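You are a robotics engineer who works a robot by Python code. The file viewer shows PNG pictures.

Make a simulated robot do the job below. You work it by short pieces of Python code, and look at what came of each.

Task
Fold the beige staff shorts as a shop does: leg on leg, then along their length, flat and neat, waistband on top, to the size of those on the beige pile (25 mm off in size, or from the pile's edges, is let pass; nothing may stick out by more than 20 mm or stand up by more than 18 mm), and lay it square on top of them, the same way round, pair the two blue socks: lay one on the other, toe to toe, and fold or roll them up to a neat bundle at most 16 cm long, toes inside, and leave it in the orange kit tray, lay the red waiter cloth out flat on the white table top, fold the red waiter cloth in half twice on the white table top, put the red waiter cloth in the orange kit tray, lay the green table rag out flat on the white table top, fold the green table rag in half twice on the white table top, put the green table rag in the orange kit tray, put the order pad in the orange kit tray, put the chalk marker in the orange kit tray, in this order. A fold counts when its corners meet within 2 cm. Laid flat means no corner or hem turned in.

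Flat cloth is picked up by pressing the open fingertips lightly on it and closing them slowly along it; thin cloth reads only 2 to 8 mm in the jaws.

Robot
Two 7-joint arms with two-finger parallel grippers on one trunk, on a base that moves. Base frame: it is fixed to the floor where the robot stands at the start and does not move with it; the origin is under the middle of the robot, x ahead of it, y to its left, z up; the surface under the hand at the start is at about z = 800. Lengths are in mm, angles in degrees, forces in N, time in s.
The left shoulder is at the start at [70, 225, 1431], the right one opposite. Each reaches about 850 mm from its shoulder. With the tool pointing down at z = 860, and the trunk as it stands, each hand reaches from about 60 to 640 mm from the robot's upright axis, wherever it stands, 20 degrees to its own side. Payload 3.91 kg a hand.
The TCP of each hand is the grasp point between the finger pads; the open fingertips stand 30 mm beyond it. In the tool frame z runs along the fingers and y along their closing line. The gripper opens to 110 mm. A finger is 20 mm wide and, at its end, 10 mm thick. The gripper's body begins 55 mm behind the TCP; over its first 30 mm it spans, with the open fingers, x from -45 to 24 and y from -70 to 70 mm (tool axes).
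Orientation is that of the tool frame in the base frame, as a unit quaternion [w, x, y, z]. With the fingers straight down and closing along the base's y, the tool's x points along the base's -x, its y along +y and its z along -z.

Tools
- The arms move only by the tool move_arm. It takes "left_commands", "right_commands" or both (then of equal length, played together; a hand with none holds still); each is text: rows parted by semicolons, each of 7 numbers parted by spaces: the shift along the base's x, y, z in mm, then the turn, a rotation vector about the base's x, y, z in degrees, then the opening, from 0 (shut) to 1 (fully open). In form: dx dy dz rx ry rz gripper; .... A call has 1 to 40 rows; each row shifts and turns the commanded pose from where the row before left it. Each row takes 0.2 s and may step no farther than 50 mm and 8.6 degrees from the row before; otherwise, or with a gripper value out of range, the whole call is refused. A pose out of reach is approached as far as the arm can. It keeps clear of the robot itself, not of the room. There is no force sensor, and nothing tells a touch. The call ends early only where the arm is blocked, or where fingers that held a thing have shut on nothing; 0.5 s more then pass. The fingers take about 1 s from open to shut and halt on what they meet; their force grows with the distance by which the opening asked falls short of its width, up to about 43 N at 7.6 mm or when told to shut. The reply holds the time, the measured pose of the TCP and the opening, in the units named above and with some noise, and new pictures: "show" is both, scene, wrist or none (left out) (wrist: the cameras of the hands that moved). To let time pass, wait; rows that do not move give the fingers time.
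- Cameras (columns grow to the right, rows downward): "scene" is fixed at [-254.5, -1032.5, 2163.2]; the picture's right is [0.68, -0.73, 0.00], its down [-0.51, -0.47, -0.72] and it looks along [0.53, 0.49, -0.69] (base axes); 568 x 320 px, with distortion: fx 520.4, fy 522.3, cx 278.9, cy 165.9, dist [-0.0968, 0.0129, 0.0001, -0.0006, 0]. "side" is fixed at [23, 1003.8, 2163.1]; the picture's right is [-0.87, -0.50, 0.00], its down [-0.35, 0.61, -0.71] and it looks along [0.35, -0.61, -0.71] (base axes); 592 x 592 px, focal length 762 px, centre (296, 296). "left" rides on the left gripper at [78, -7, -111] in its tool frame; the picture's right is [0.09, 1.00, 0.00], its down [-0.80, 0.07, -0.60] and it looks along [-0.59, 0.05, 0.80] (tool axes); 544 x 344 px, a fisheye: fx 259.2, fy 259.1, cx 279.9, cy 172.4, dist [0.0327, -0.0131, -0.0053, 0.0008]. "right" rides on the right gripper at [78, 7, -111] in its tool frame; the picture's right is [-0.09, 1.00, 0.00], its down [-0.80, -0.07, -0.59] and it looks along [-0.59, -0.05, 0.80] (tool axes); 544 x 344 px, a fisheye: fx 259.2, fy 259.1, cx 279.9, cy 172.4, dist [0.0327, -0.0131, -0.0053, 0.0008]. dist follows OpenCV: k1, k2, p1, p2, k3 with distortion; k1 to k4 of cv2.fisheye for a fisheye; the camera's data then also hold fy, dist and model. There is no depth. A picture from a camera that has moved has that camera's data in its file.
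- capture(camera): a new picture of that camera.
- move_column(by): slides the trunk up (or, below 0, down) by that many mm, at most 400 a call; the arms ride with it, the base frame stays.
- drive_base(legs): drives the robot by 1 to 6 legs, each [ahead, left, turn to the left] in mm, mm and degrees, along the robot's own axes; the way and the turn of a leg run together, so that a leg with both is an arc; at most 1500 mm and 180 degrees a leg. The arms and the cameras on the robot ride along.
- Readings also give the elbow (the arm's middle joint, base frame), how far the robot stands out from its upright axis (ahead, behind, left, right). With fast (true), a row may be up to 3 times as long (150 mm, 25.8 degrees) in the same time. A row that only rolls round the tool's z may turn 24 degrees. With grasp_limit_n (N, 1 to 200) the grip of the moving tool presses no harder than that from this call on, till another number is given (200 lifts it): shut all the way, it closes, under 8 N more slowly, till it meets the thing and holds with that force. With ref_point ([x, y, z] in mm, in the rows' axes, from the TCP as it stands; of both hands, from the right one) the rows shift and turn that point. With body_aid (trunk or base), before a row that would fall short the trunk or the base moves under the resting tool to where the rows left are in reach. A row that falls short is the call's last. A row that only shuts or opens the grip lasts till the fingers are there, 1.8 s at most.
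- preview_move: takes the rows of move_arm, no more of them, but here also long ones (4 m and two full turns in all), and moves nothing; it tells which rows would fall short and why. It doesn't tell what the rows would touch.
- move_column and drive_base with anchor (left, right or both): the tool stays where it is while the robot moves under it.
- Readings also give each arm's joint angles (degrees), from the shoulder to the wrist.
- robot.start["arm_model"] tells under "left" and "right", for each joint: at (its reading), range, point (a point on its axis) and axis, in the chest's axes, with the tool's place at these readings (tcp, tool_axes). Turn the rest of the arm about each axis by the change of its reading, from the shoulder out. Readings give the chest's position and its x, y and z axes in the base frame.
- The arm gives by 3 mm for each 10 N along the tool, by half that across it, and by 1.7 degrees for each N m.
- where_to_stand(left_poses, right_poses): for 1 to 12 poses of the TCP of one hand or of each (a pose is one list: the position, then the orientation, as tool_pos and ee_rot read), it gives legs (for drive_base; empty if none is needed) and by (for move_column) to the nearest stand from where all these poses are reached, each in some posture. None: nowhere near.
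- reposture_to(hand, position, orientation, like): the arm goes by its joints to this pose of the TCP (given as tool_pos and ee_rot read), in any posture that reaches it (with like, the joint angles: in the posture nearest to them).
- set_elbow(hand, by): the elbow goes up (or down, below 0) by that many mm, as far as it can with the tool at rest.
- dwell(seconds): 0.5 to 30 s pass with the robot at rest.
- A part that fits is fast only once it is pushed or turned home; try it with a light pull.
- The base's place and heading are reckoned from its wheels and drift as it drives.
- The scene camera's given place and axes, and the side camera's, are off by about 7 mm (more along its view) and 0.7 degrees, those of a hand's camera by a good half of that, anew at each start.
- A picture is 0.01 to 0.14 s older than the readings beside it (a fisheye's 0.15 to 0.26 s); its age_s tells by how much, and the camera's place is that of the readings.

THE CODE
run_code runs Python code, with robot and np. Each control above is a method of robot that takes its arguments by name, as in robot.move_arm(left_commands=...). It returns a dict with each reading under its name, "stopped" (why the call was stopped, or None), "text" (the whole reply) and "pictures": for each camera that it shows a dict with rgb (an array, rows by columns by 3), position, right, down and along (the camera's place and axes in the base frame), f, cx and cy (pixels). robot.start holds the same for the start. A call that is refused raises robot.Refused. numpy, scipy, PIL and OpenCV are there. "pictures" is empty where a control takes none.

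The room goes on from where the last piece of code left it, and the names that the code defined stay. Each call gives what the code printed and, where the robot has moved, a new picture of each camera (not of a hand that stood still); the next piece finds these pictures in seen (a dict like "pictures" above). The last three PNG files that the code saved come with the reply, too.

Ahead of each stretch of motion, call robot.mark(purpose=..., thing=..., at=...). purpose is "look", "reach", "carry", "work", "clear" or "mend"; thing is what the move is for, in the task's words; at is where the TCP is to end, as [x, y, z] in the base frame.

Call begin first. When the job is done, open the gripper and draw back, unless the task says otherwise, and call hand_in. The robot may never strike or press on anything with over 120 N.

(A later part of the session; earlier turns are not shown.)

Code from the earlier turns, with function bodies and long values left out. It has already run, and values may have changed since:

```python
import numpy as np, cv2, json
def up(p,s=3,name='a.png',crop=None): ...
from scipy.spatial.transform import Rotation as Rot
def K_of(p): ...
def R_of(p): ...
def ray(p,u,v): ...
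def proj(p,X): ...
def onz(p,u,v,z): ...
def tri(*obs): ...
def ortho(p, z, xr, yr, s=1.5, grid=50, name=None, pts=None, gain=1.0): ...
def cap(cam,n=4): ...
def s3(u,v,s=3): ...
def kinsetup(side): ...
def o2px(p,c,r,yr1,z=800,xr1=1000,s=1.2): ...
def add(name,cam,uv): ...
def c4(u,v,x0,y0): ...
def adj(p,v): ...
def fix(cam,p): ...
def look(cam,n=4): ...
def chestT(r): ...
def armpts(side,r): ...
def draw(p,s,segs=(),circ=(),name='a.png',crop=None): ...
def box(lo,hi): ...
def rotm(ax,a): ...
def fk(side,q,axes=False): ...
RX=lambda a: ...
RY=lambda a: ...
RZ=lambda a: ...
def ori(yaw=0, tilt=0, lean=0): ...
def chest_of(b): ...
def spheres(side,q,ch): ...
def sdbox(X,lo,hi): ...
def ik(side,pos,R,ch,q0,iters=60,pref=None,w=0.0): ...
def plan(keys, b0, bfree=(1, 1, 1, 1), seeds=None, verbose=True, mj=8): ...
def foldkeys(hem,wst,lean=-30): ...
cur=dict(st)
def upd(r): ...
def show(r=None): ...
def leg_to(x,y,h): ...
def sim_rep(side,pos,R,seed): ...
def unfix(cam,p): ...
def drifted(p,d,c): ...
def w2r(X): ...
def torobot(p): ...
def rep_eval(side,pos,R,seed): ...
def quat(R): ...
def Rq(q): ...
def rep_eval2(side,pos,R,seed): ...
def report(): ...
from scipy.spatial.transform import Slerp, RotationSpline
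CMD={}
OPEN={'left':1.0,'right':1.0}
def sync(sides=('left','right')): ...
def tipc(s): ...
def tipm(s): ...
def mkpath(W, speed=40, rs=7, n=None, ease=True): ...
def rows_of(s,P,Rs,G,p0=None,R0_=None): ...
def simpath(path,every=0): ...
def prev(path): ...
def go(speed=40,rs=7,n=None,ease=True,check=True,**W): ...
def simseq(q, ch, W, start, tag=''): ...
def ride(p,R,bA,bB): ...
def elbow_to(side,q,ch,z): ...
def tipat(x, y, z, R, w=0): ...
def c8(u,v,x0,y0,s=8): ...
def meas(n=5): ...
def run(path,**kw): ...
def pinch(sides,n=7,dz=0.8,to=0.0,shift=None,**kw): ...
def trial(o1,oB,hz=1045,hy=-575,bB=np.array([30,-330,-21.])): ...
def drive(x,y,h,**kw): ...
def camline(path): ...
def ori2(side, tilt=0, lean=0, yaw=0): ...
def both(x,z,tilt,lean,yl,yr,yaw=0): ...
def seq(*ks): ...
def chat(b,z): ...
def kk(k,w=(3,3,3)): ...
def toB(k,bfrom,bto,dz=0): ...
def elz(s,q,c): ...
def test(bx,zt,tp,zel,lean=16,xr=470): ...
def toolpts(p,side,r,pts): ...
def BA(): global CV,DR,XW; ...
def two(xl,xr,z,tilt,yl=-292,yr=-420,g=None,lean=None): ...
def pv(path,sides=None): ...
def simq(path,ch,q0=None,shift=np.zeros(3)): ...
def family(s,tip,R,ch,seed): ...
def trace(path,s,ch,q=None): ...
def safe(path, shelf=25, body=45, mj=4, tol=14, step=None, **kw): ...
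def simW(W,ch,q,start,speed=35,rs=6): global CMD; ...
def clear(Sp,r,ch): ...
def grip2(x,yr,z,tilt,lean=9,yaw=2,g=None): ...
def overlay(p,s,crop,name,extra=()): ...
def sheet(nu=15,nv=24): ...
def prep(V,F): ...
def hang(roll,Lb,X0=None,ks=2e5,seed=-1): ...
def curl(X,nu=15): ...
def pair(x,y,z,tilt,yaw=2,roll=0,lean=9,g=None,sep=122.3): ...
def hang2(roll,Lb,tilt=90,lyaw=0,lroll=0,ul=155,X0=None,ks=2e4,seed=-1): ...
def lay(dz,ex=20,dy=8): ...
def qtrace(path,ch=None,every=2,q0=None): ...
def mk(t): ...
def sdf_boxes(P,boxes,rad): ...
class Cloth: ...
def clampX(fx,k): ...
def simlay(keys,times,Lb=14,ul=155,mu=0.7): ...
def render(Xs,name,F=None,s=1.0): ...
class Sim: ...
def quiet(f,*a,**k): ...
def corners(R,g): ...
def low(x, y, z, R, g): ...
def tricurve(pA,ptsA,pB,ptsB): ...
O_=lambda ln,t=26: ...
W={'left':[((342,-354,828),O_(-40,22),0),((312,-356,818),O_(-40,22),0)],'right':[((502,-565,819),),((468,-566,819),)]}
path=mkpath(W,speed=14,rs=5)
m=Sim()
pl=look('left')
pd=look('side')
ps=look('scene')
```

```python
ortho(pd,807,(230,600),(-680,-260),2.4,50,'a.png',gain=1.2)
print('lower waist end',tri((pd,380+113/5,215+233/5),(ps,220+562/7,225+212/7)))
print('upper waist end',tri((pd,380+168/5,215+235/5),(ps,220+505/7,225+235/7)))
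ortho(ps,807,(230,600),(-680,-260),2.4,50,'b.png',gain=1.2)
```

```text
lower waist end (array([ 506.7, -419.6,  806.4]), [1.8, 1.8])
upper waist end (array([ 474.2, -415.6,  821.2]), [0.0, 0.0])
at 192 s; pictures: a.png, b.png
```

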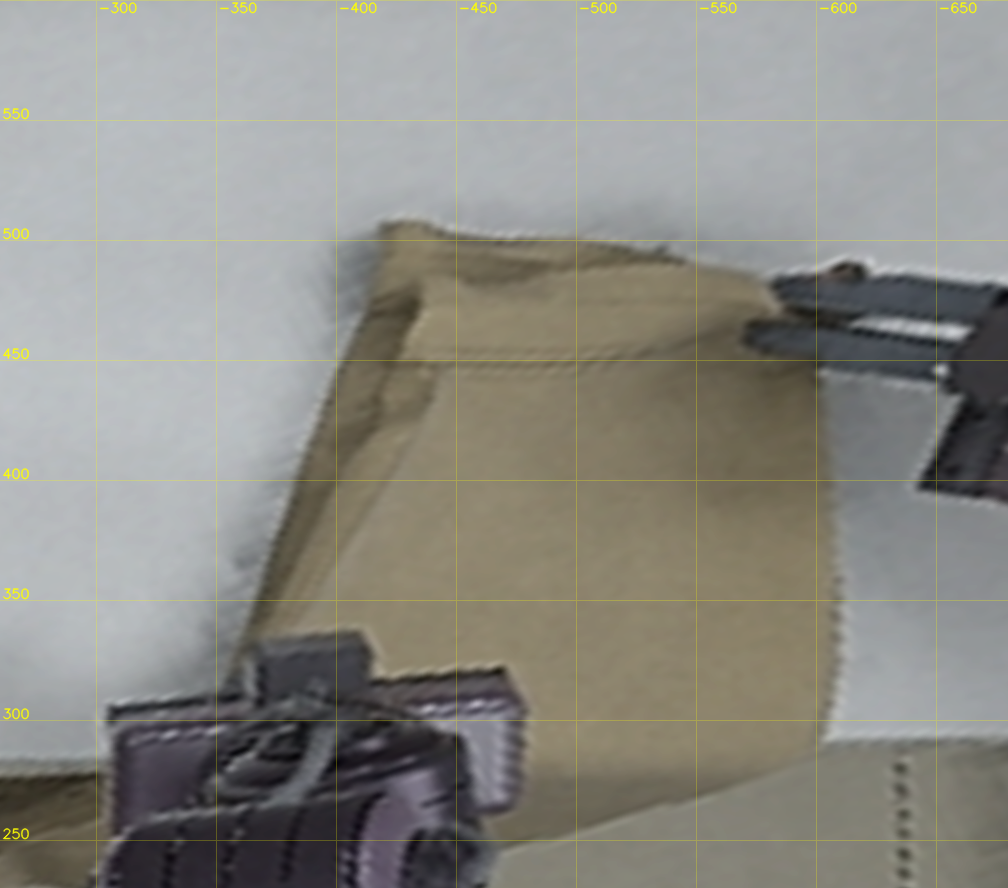

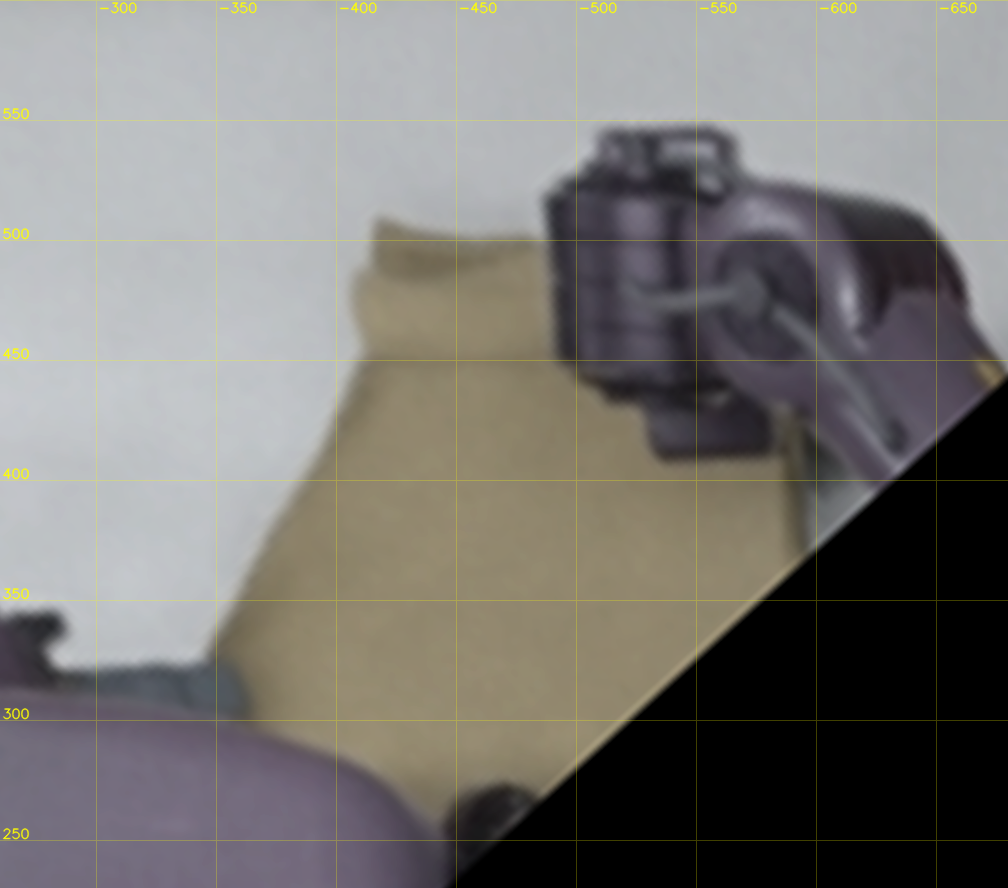

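```python
W={'left':[((360,-364,820),O_(-40,22),0),((410,-372,817),O_(-40,22),0)],'right':[((498,-565,819),),((534,-564,819),)]}
path=mkpath(W,speed=16,rs=5); print(len(path['left'][0]),simq(path,chestT(cur)))
robot.mark(purpose='mend',thing='beige staff shorts',at=[399,-354,838])
r=safe(path)
pl=look('left'); pd=look('side'); ps=look('scene')
up(pl,2.5,'a.png'); up(pd,5,'b.png',(370,200,530,385)); ortho(ps,809,(230,620),(-680,-260),2.4,50,'c.png',gain=1.2)
```

```text
8 {'left': ([263, 32, 488, 99], 18, 0, [-2, 25, -2, 96, -66, -25, 84]), 'right': ([160, 61, 342, 99], 40, 0, [28, 17, -38, 81, -42, -58, -11])}
left tip [ 408.6 -372.4  817.6] err [-1.4 -0.4  0.6] w 2.3 q [-3, 26, -2, 97, -66, -24, 84]
right tip [ 533.8 -563.1  819.9] err [-0.3  1.   0.9] w 6.9 q [27, 18, -38, 83, -42, -59, -11]
at 194 s; pictures: scene, right, left, side, a.png, b.png, c.png
```

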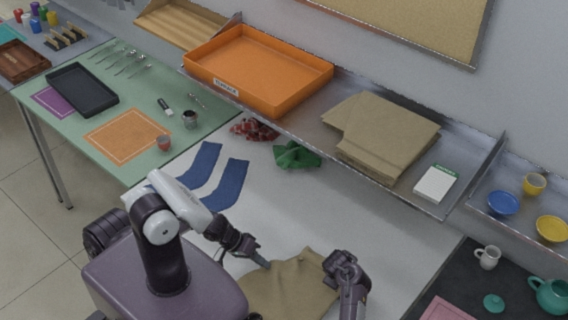

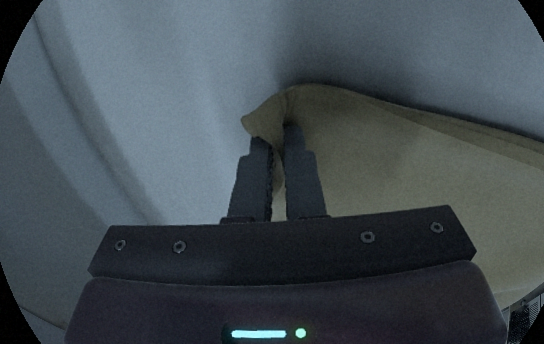

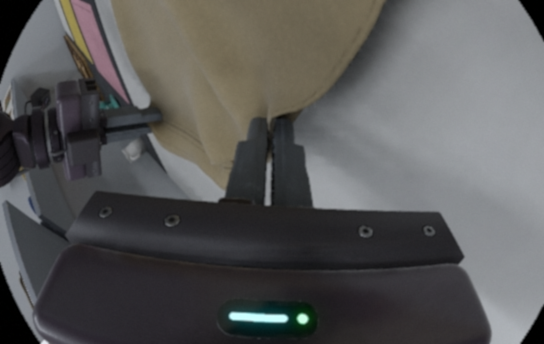

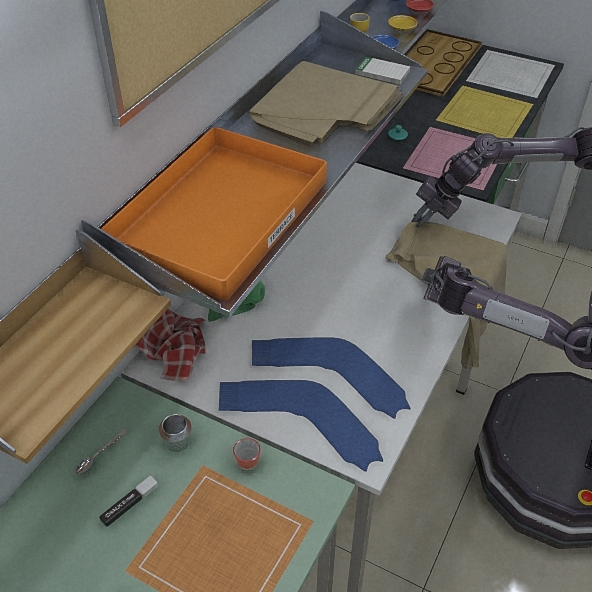

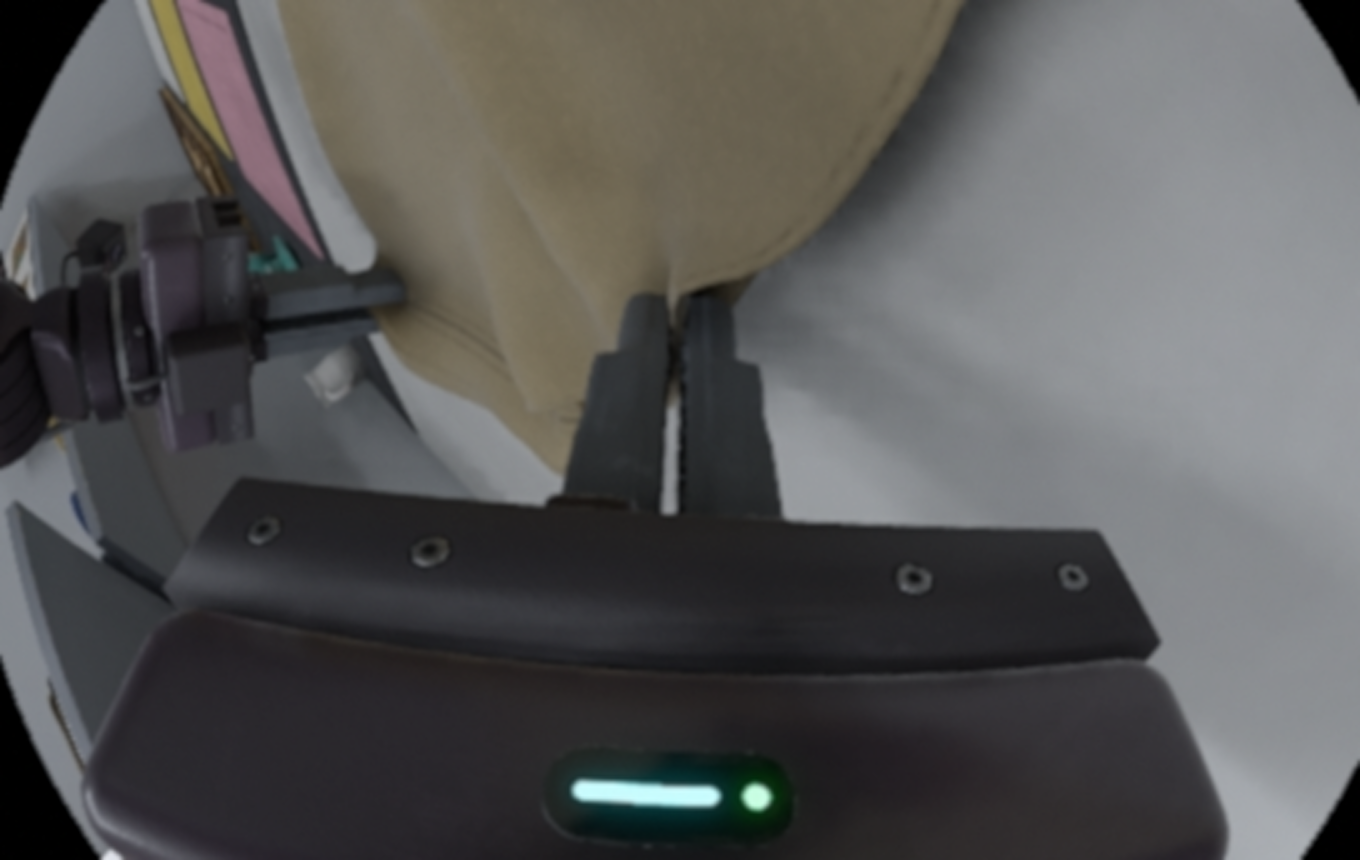

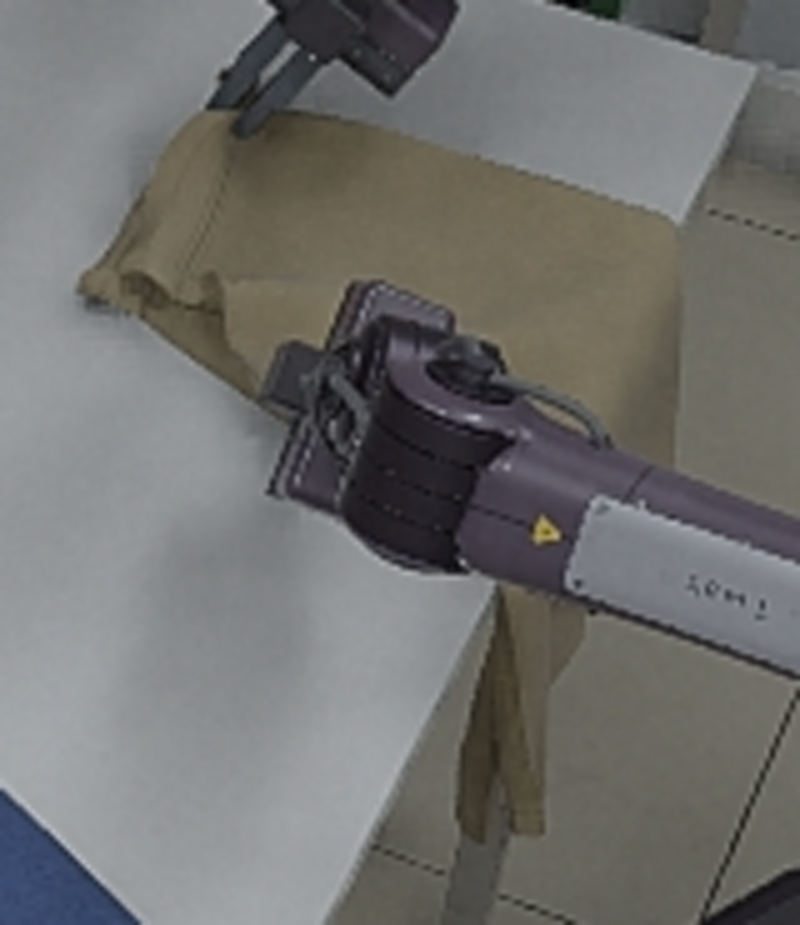

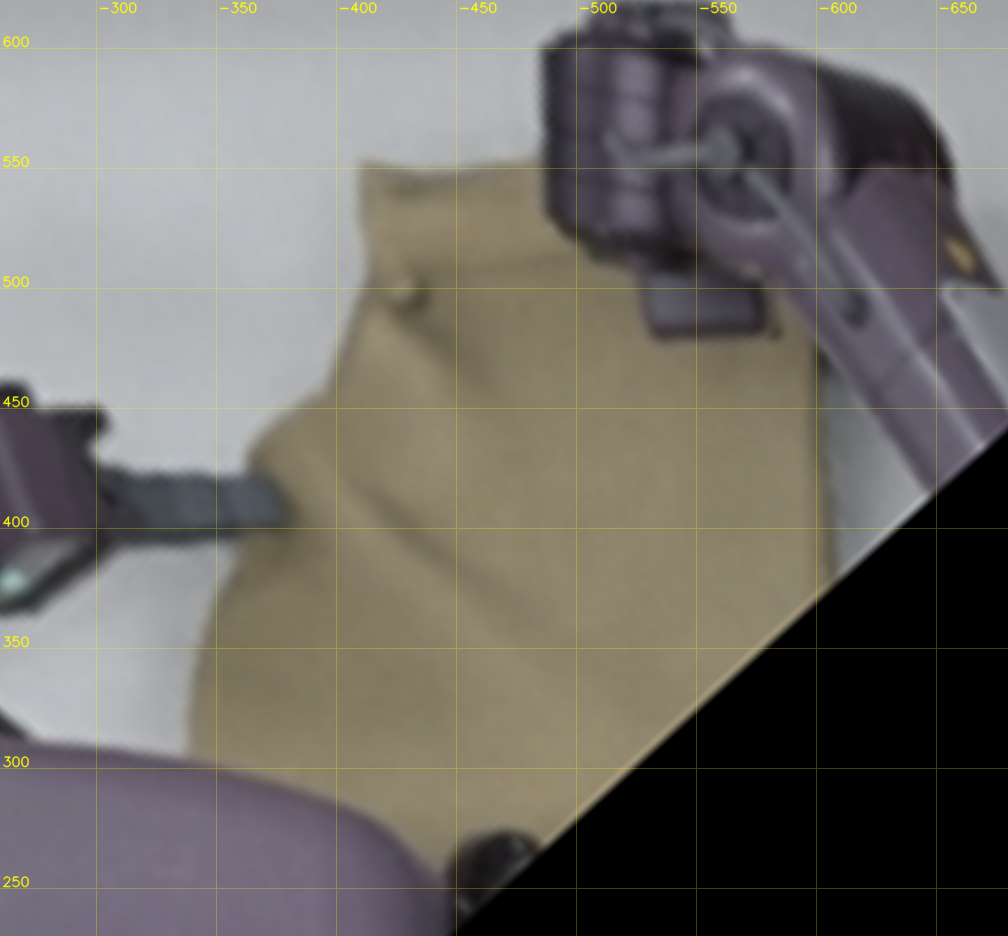

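```python
def mid(Ra,Rb,f): return Slerp([0,1],Rot.from_matrix([Ra,Rb]))(f).as_matrix()
for t1,l1 in ((20,20),(10,20),(20,12),(5,25)):
    print(t1,l1)
    Ra=CMD['left'][1]; Rb=ori2('left',t1,l1,1.5)
    m=Sim()
    m.arms({'left':[((409,-370,820),Ra,.14),((400,-345,848),Ra,.2),((460,-380,868),mid(Ra,Rb,.5),.4),((535,-425,850),Rb,.5)]})
    m.arms({'left':[((535,-430,828),ori2('left',-7,14,1.5),.5),((535,-432,803),ori2('left',-7,14,1.5),.5)]})
```

```text
20 20
 l [535, -425, 850] ([112, 34, 326, 99], 8, 0, [38, 25, -40, 77, -64, -37, 7]) elb [189, -176, 1070] gap 94
 l [535, -432, 803] ([14, 70, 271, 99], 0, 0, [67, -3, -31, 2, -69, -44, -14]) elb [292, -314, 1179] gap 77
10 20
 l [535, -425, 850] ([65, 34, 305, 99], 3, 0, [47, 20, -41, 63, -75, -33, 12]) elb [227, -200, 1095] gap 99
 l [535, -432, 803] ([10, 70, 272, 99], 0, 0, [67, -3, -31, 2, -69, -44, -14]) elb [292, -314, 1179] gap 77
20 12
 l [535, -425, 850] ([105, 34, 327, 99], 5, 0, [42, 23, -44, 77, -66, -45, 13]) elb [206, -186, 1080] gap 81
 l [535, -432, 803] ([14, 70, 271, 99], 0, 0, [67, -3, -31, 2, -69, -44, -14]) elb [292, -314, 1179] gap 77
5 25
 l [535, -425, 850] ([49, 34, 295, 99], 2, 0, [50, 19, -40, 54, -78, -26, 9]) elb [237, -204, 1106] gap 112
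 l [535, -432, 803] ([9, 70, 272, 99], 0, 0, [67, -3, -31, 2, -69, -44, -14]) elb [292, -314, 1179] gap 77
at 194 s; pictures: none, as the robot has not moved
```

```python
for ez in (1030,1010,995):
  for (t1,l1,hz) in ((18,12,850),):
    print(ez,t1,l1)
    Ra=CMD['left'][1]; Rb=ori2('left',t1,l1,1.5)
    m=Sim()
    quiet(m.arms,{'left':[((409,-370,820),Ra,.14),((400,-345,848),Ra,.2),((460,-380,868),mid(Ra,Rb,.5),.4),((545,-428,hz),Rb,.5)]})
    m.elbow('left',ez)
    m.arms({'left':[((535,-430,828),ori2('left',-7,12,1.5),.5),((535,-432,803),ori2('left',-7,12,1.5),.5)]})
    m.arms({'left':[((516,-432,803),ori2('left',-9,12,1.5),.0),((530,-432,820),ori2('left',27,10,1.5),0)]})
```

```text
1030 18 12
elbow l [545, -428, 850] ([101, 99, 312, 90], [31, 6, -15, 72, -65, -68, -13]) elb [177, -263, 1032] gap 84
elbow r [534, -564, 819] ([159, 65, 344, 99], [27, 18, -38, 83, -42, -59, -11]) elb [170, -821, 1030] gap 84
 l [535, -432, 803] ([56, 71, 271, 84], 5, 0, [53, -2, -5, 23, -64, -73, -22]) elb [261, -301, 1115] gap 79
 l [530, -432, 820] ([86, 62, 286, 85], 9, 0, [23, 17, -31, 83, -43, -58, -17]) elb [136, -214, 1019] gap 68
1010 18 12
elbow l [545, -428, 850] ([101, 99, 312, 55], [24, -3, -4, 77, -48, -78, -39]) elb [148, -308, 1013] gap 84
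elbow r [534, -564, 819] ([159, 65, 344, 99], [27, 18, -38, 83, -42, -59, -11]) elb [170, -821, 1030] gap 84
 l [535, -432, 803] ([56, 71, 271, 47], 12, 0, [42, -8, 7, 40, -43, -88, -45]) elb [224, -329, 1072] gap 76
 l [530, -432, 820] ([86, 62, 286, 48], 13, 0, [17, 10, -22, 84, -34, -64, -35]) elb [113, -248, 1001] gap 70
995 18 12
elbow l [545, -428, 850] ([101, 99, 312, 27], [19, -10, -4, 81, -12, -82, -75]) elb [124, -344, 1005] gap 84
elbow r [534, -564, 819] ([159, 65, 344, 99], [27, 18, -38, 83, -42, -59, -11]) elb [170, -821, 1030] gap 84
 l [535, -432, 803] ([56, 71, 271, 25], 9, 0, [37, -12, 5, 49, -9, -92, -76]) elb [204, -351, 1057] gap 76
 l [530, -432, 820] ([86, 62, 286, 25], 10, 0, [10, -4, -12, 87, -8, -69, -72]) elb [81, -319, 988] gap 66
at 194 s; pictures: none, as the robot has not moved
```

```python
Ra=CMD['left'][1]; Rb=ori2('left',18,12,1.5)
robot.mark(purpose='reach',thing='beige staff shorts',at=[531,-426,833])
path=mkpath({'left':[((409,-371,819),Ra,.14),((400,-347,846),Ra,.18),((460,-380,868),mid(Ra,Rb,.5),.4),((545,-428,850),Rb,.5)]},speed=[2,14,30,30],rs=8); print(len(path['left'][0]),simq(path,chestT(cur)))
r=safe(path,mj=3); report()
ez=cur['left_elbow'][2] if 'left_elbow' in cur else None; print(ez,[k for k in cur if 'elbow' in k])
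pl=look('left'); pd=look('side'); ps=look('scene')
up(pl,3,'a.png',(0,0,420,280)); ortho(pd,807,(230,620),(-680,-260),2.4,50,'b.png',gain=1.2); ortho(pl,808,(380,620),(-560,-320),4,20,'c.png',gain=1.2)
```

```text
19 {'left': ([87, 33, 312, 99], 4, 0, [45, 21, -45, 71, -67, -43, 12])}
left tip [ 544.7 -428.8  850.4] err [-0.3 -0.9  0.4] w 53.3 q [50, 24, -54, 73, -66, -38, 19]
left shelf,table,wall,body [87, 99, 317, 99] elbow [226.0, -184.0, 1107.0]
right shelf,table,wall,body [162, 63, 347, 99] elbow [169.0, -824.0, 1029.0]
arms 81
1107.0 ['left_elbow', 'right_elbow']
at 199 s; pictures: scene, left, side, a.png, b.png, c.png
```

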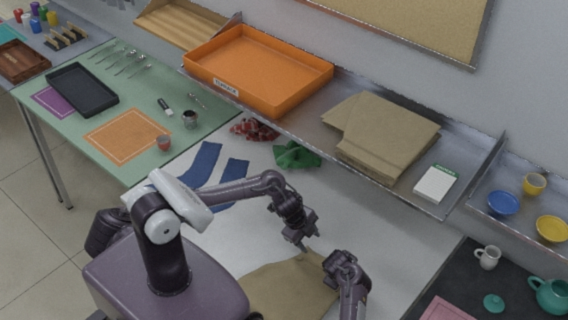

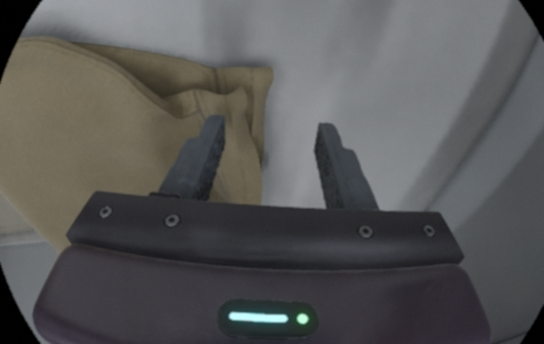

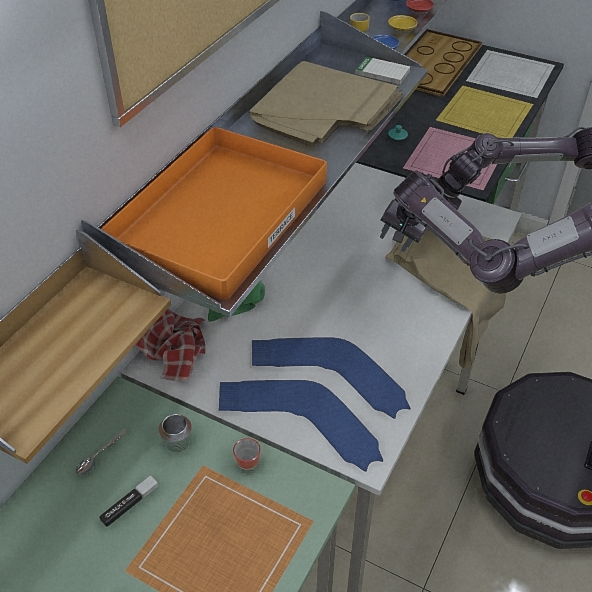

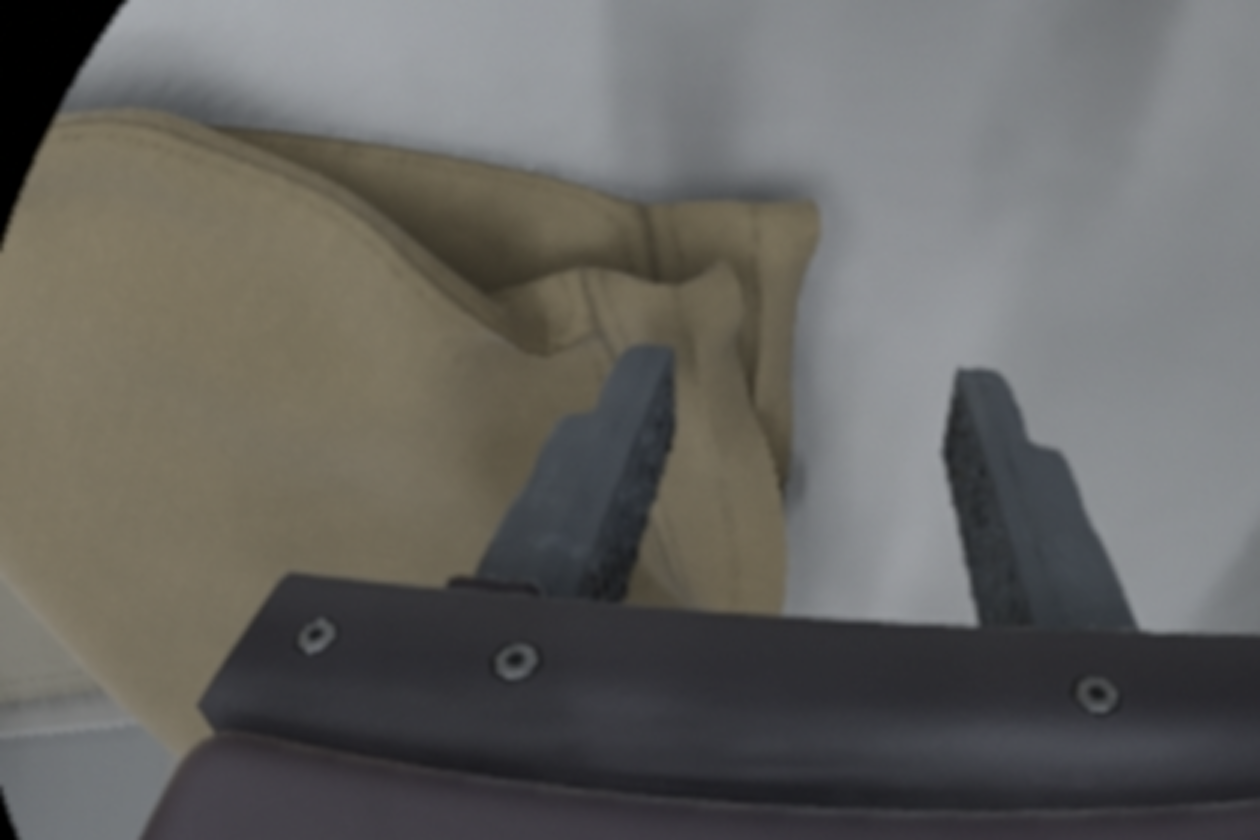

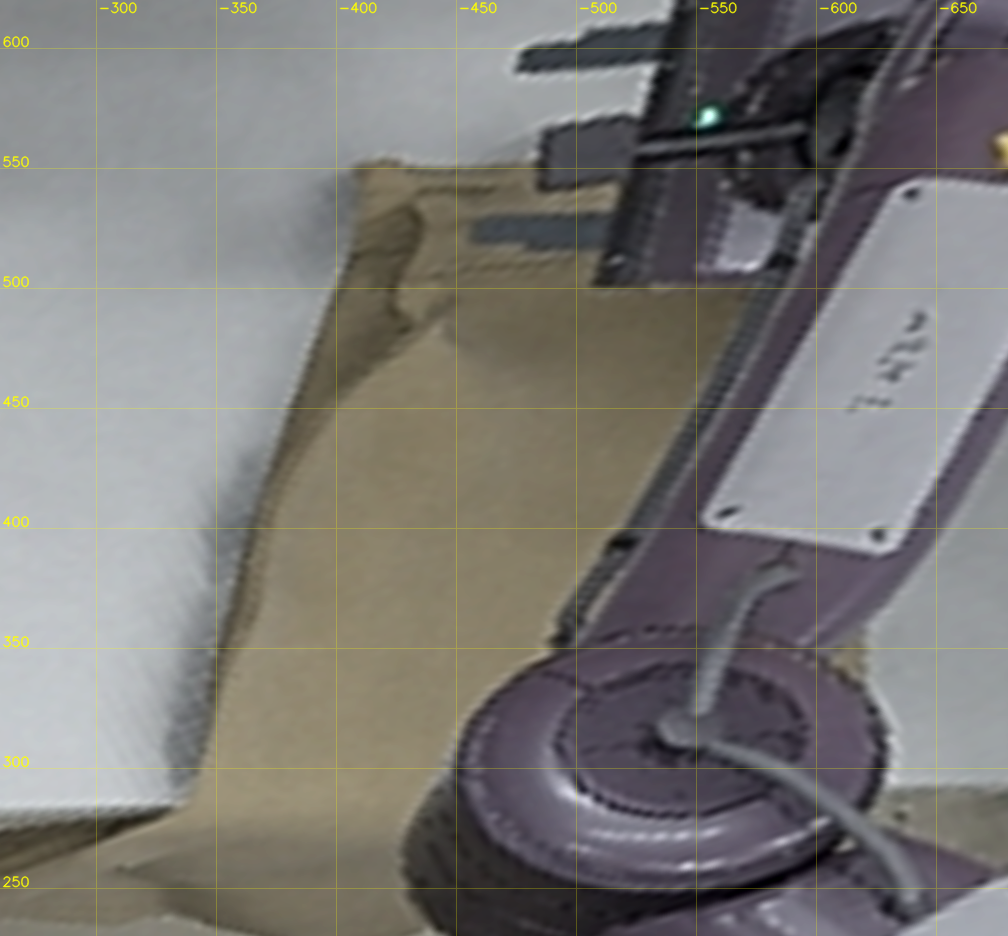

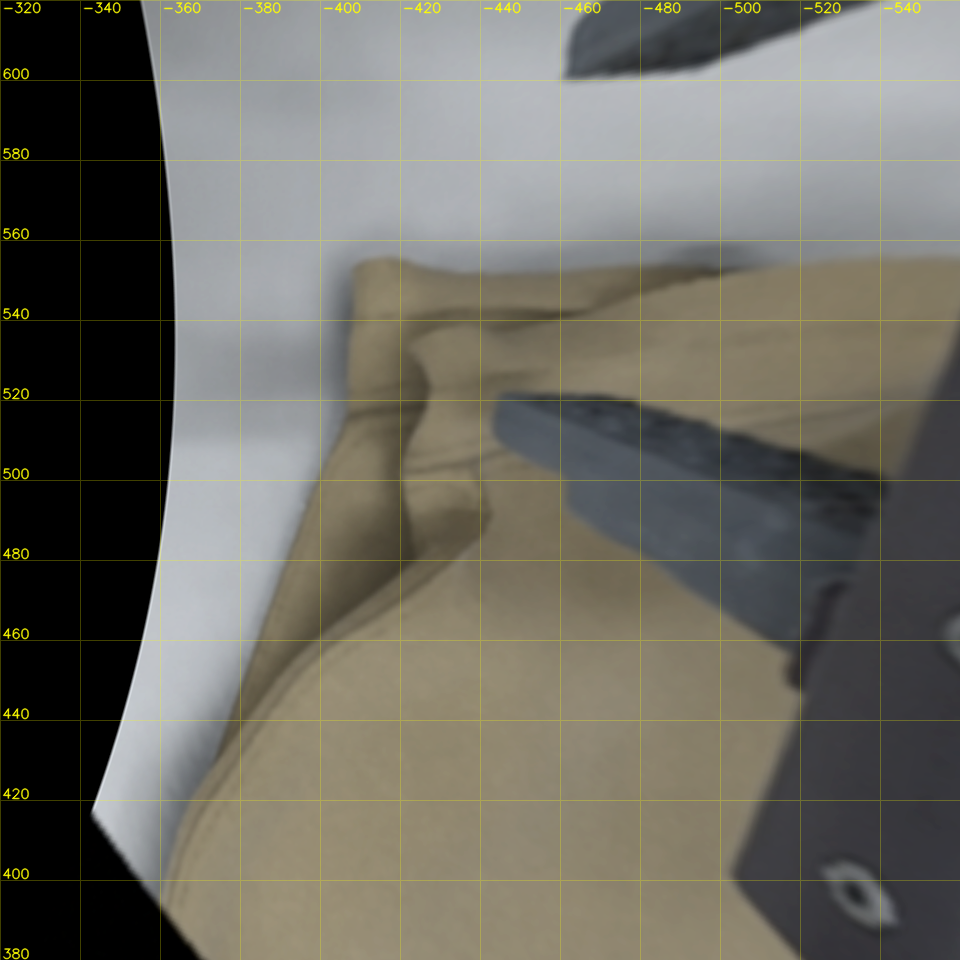

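```python
r=upd(robot.set_elbow(hand='left',by=-88)); sync(['left']); report(); print(cur['left_joint angles'])
Rv=ori2('left',-5,10,1.5)
W={'left':[((534,-438,830),Rv,.5),((532.5,-440,805.3),Rv,.5),((546,-439,805.3),Rv,.5)]}
path=mkpath(W,speed=[20,9,5],rs=6); print(len(path['left'][0]),simq(path,chestT(cur)))
```

```text
left shelf,table,wall,body [105, 99, 317, 76] elbow [163.0, -284.0, 1022.0]
right shelf,table,wall,body [161, 64, 346, 99] elbow [170.0, -824.0, 1029.0]
arms 81
[27.5, 2.6, -9.6, 74.4, -62.3, -72.0, -19.8]
11 {'left': ([58, 75, 264, 71], 14, 0, [50, -5, -3, 29, -55, -78, -30])}
at 201 s; pictures: scene, side
```

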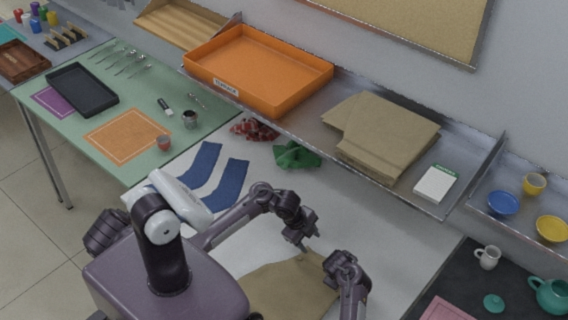

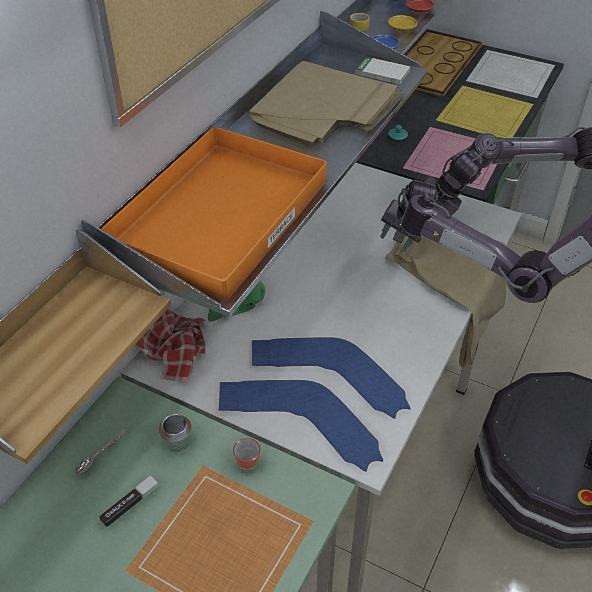

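```python
robot.mark(purpose='reach',thing='beige staff shorts',at=[549,-434,835])
r=safe(path,step=6)
pl=look('left')
up(pl,4,'a.png',(80,20,400,230)); ortho(pl,808,(430,620),(-520,-340),5,20,'c.png',gain=1.2)
```

```text
left tip [ 532.4 -437.6  813.9] err [-0.5  1.9  0.2] w 53.3 q [45, -6, 2, 38, -65, -84, -22]
left tip [ 545.9 -437.6  805.8] err [-0.   1.4  0.5] w 53.5 q [49, -5, -2, 31, -58, -79, -28]
at 204 s; pictures: scene, left, side, a.png, c.png
```

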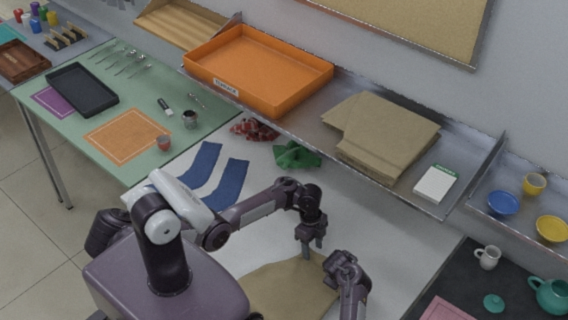

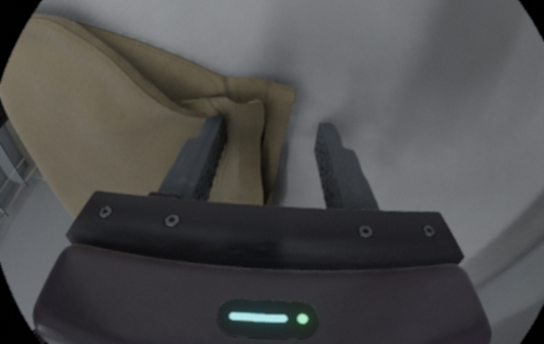

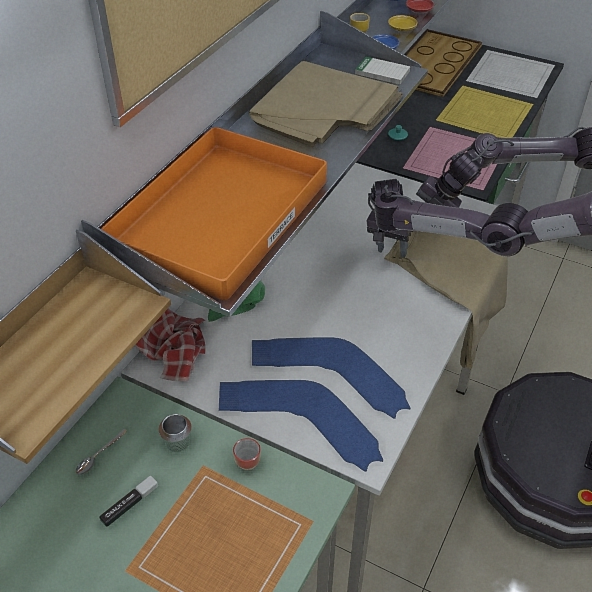

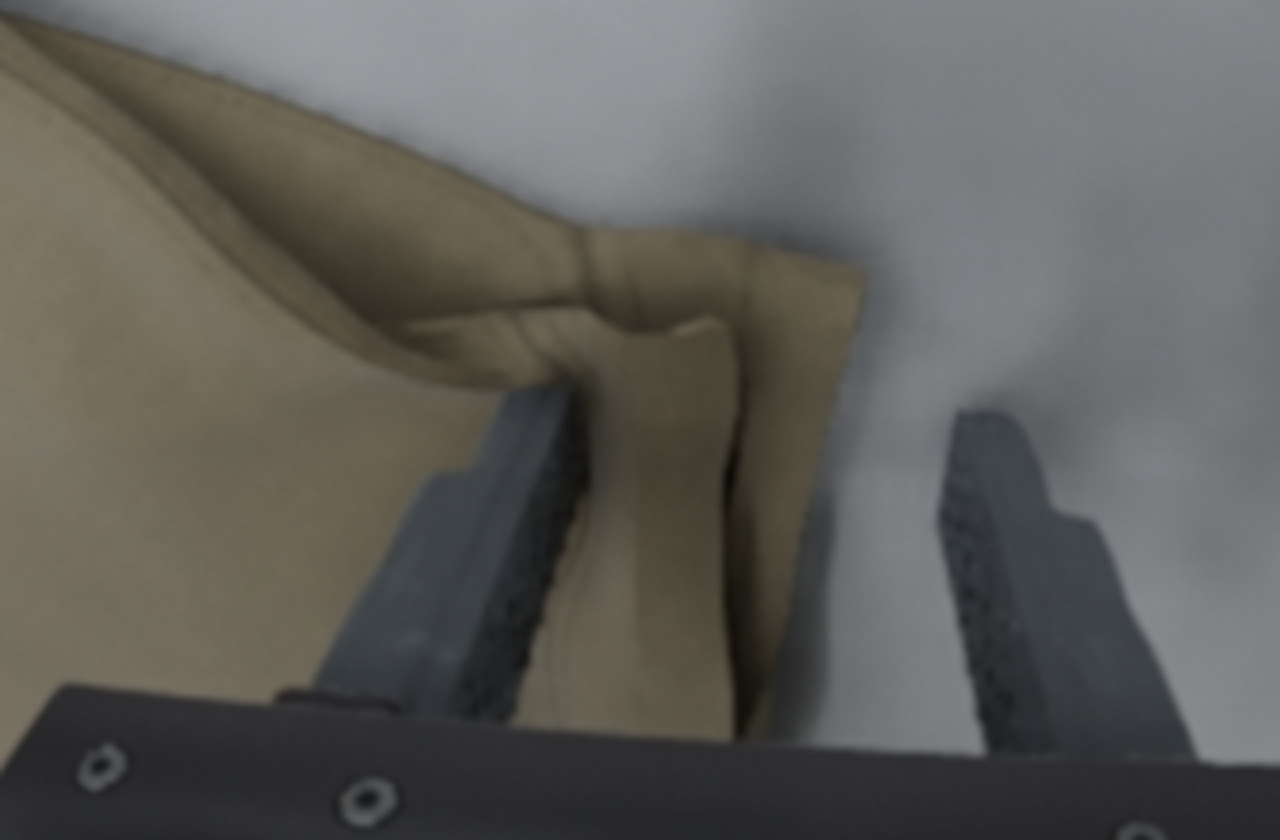

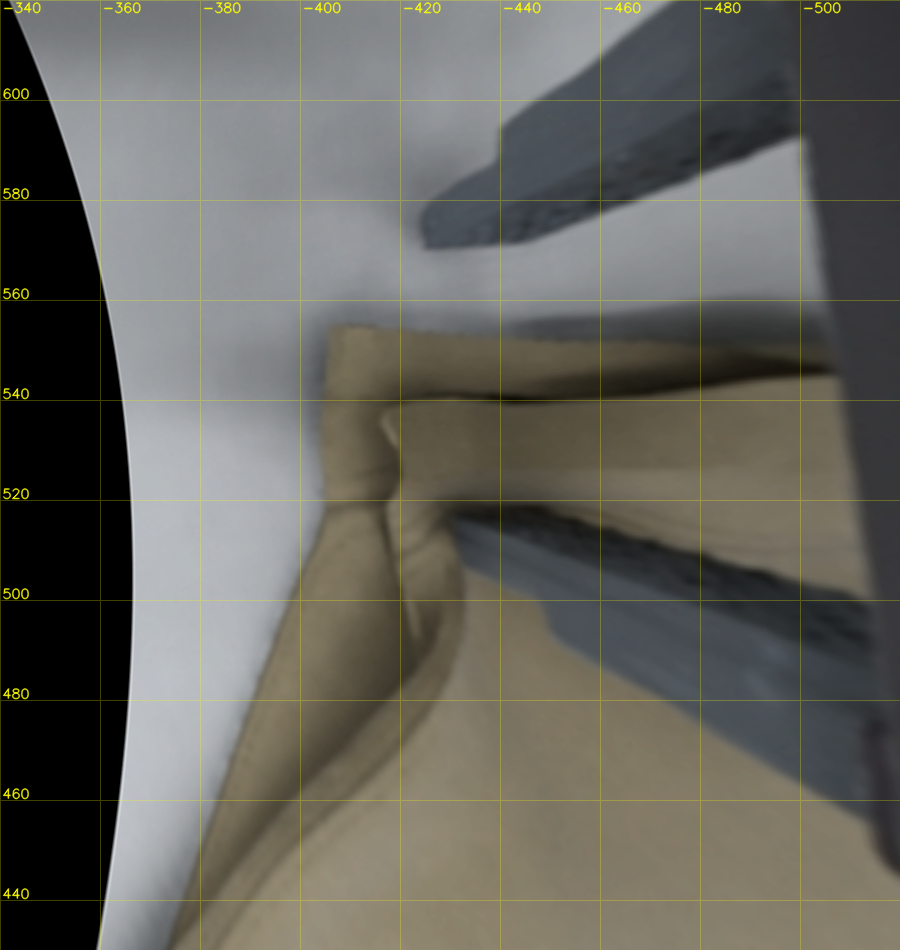

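```python
def withhold(path,n=1): return {s:(np.vstack([P]+[P[-1]]*n),np.concatenate([R]+[R[-1:]]*n),np.r_[G,[G[-1]]*n]) for s,(P,R,G) in path.items()}
def cat(*ps_): return {s:tuple(np.concatenate([p[s][i] for p in ps_]) for i in range(3)) for s in ps_[0]}
def lin(s,keys):
    # keys: list of (tip,R,g,nrows): straight pieces with a given number of rows
    t0,R0_,g0=tipc(s),CMD[s][1],OPEN[s]; P=[];Rr_=[];G=[]
    for t,R,g,n in keys:
        t=t0 if t is None else np.array(t,float); R=R0_ if R is None else R; g=g0 if g is None else g
        for f in np.arange(1,n+1)/n:
            Rm=mid(R0_,R,f); P.append(t0+(t-t0)*f-30*Rm[:,2]); Rr_.append(Rm); G.append(g0+(g-g0)*f)
        t0,R0_,g0=t,R,g
    return {s:(np.array(P),np.array(Rr_),np.array(G))}
path=lin('left',[((548,-439,803.6),ori2('left',-6,10,1.5),.5,1),((525,-439,803.4),ori2('left',-8,10,1.5),0,9),(None,None,0,1)])
print(simq(path,chestT(cur)))
robot.mark(purpose='work',thing='beige staff shorts',at=[529,-434,833])
r=safe(path)
pl=look('left'); up(pl,4,'a.png',(80,20,400,230))
```

```text
{'left': ([75, 70, 260, 90], 17, 0, [48, -5, 0, 31, -61, -82, -26])}
left tip [ 527.9 -437.5  808.1] err [2.6 1.7 4.7] w 8.0 q [47, -5, 2, 33, -64, -84, -24]
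at 207 s; pictures: scene, left, side, a.png
```

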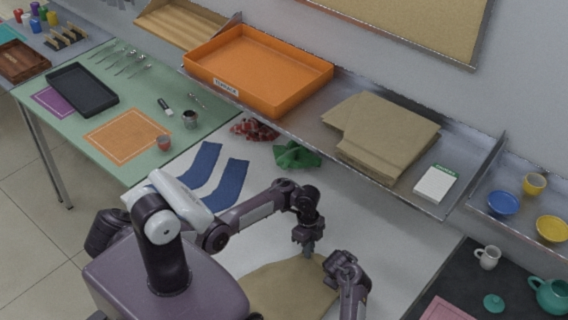

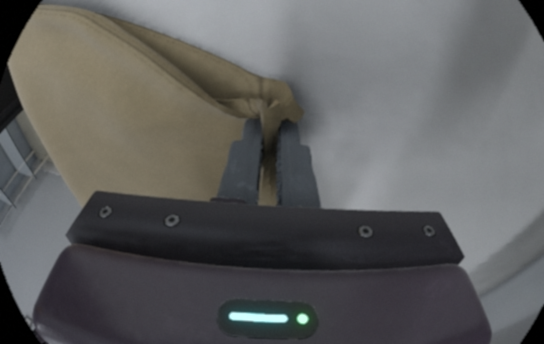

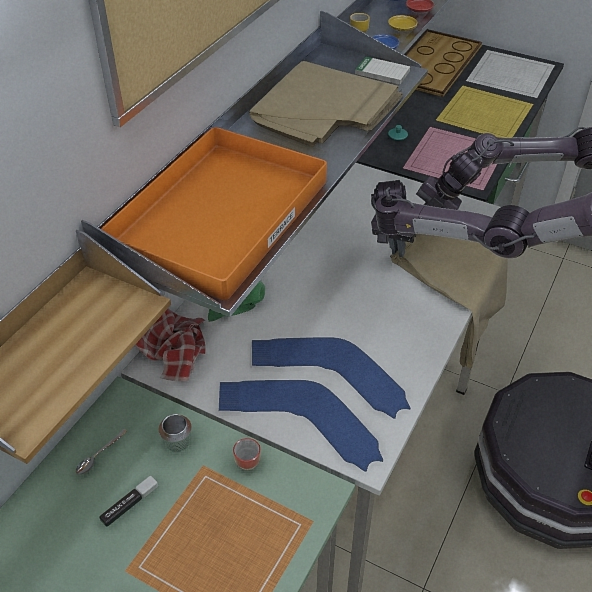

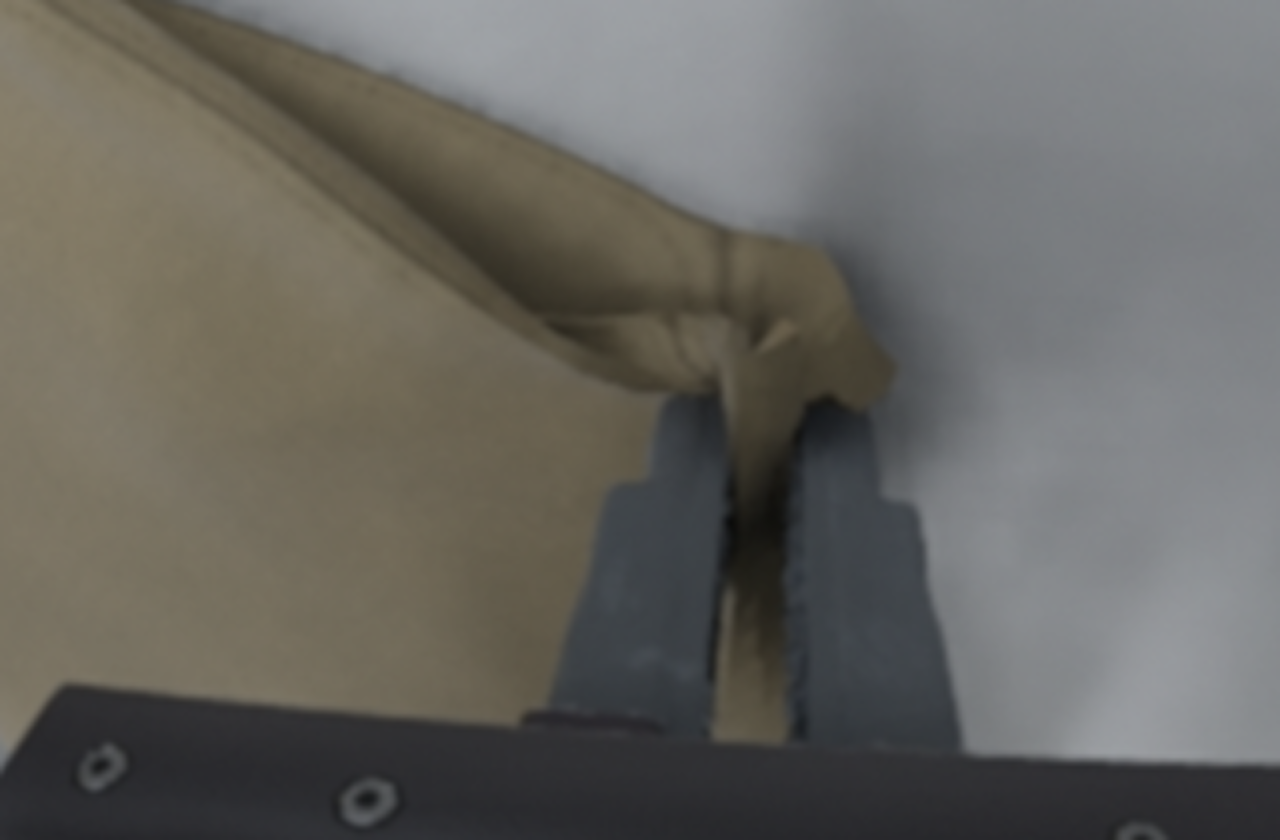

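```python
def wp(x,z,tilt,y=-503,lean=9,g=None,dl=9):
    return {'left':((x+dl-3,y+63,z),ori2('left',tilt,lean,1.5),g),'right':((x,y-61,z),ori2('right',tilt,lean,1.5),g)}
m=Sim()
m.arms(seq(wp(536,819,20),wp(570,819,32)),'lift')
m.drive(170,-518)
m.arms(seq(wp(775,850,42,-497),wp(700,868,52,-499),wp(620,870,56,-501)),'roll')
m.drive(-50,-524)
m.arms(seq(wp(365,855,52,-508),wp(338,826,46,-508)),'lay')
m.arms(seq(wp(300,840,46,-508),wp(320,890,35,-508),wp(480,880,25,-508)),'out')
```

```text
lift l [576, -440, 819] ([82, 52, 284, 74], 17, 0, [29, 16, -37, 75, -30, -54, -25]) elb [163, -220, 1032] gap 62
lift r [570, -564, 819] ([136, 52, 317, 99], 31, 0, [31, 18, -43, 77, -32, -52, -16]) elb [185, -821, 1040] gap 62
drive l [801, -435, 819] ([68, 52, 83, 99], 39, 0, [29, 16, -37, 75, -30, -54, -25]) elb [388, -215, 1032] gap 62
drive r [795, -559, 819] ([63, 54, 92, 99], 41, 0, [31, 18, -43, 77, -32, -52, -16]) elb [410, -816, 1040] gap 62
roll l [626, -438, 870] ([67, 57, 96, 83], 28, 0, [19, 42, -82, 116, 49, -49, -53]) elb [309, -102, 1057] gap 68
roll r [620, -562, 870] ([61, 57, 102, 80], 28, 0, [28, 41, -94, 115, 56, -52, -51]) elb [362, -919, 1068] gap 68
drive l [406, -444, 870] ([137, 56, 321, 84], 28, 0, [19, 42, -82, 116, 49, -49, -53]) elb [89, -108, 1057] gap 68
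drive r [400, -568, 870] ([140, 54, 323, 83], 28, 0, [28, 41, -94, 115, 56, -52, -51]) elb [142, -925, 1068] gap 68
lay l [344, -445, 826] ([283, 47, 534, 64], 25, 0, [14, 43, -84, 118, 47, -53, -50]) elb [68, -105, 1054] gap 56
lay r [338, -569, 826] ([288, 50, 539, 61], 25, 0, [23, 41, -96, 117, 53, -56, -47]) elb [123, -925, 1059] gap 56
out l [486, -445, 880] ([140, 63, 387, 22], 11, 0, [5, -2, -16, 103, -10, -82, -65]) elb [61, -311, 983] gap 60
out r [480, -569, 880] ([144, 67, 392, 13], 11, 0, [4, -2, -19, 104, -2, -82, -71]) elb [66, -728, 982] gap 60
at 207 s; pictures: none, as the robot has not moved
```

```python
m=Sim()
m.arms(seq(wp(536,819,18),wp(575,819,32),wp(632,820,38)),'lift')
m.drive(108,-519)
m.arms(seq(wp(775,850,44,-499),wp(700,868,50,-500),wp(560,870,50,-503)),'roll')
m.drive(-45,-524)
m.arms(seq(wp(365,855,46,-508),wp(338,826,42,-508)),'lay')
m.arms(seq(wp(305,840,42,-508),wp(330,885,38,-508),wp(500,875,28,-508)),'out')
pd=look('side'); print(onz(pd,463,392,0))
```

```text
lift l [638, -440, 820] ([82, 43, 262, 75], 17, 0, [37, 13, -42, 62, -21, -44, -30]) elb [198, -236, 1053] gap 61
lift r [632, -564, 820] ([126, 43, 268, 97], 26, 0, [38, 15, -48, 64, -23, -43, -23]) elb [214, -804, 1057] gap 61
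drive l [801, -436, 820] ([71, 48, 95, 99], 36, 0, [37, 13, -42, 62, -21, -44, -30]) elb [361, -232, 1053] gap 61
drive r [795, -560, 820] ([72, 41, 106, 99], 38, 0, [38, 15, -48, 64, -23, -43, -23]) elb [377, -799, 1057] gap 61
roll l [566, -440, 870] ([72, 55, 114, 92], 25, 0, [18, 43, -75, 118, 35, -55, -45]) elb [245, -99, 1060] gap 61
roll r [560, -564, 870] ([69, 55, 120, 88], 25, 0, [26, 43, -86, 118, 40, -58, -42]) elb [293, -928, 1071] gap 61
drive l [413, -445, 870] ([151, 69, 370, 93], 26, 0, [18, 43, -75, 118, 35, -55, -45]) elb [92, -104, 1060] gap 61
drive r [407, -569, 870] ([157, 67, 378, 88], 26, 0, [26, 43, -86, 118, 40, -58, -42]) elb [140, -933, 1071] gap 61
lay l [344, -445, 826] ([266, 52, 525, 64], 22, 0, [13, 44, -79, 120, 38, -57, -45]) elb [70, -101, 1057] gap 58
lay r [338, -569, 826] ([271, 54, 531, 58], 23, 0, [21, 43, -91, 119, 44, -59, -43]) elb [120, -934, 1062] gap 58
out l [506, -445, 875] ([135, 69, 373, 26], 12, 0, [7, 2, -17, 100, -19, -77, -54]) elb [75, -290, 984] gap 64
out r [500, -569, 875] ([139, 73, 379, 21], 13, 0, [5, 2, -19, 102, -14, -77, -59]) elb [77, -749, 983] gap 64
[ 325.9058742  -742.13085124    0.        ]
at 207 s; pictures: none, as the robot has not moved
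```

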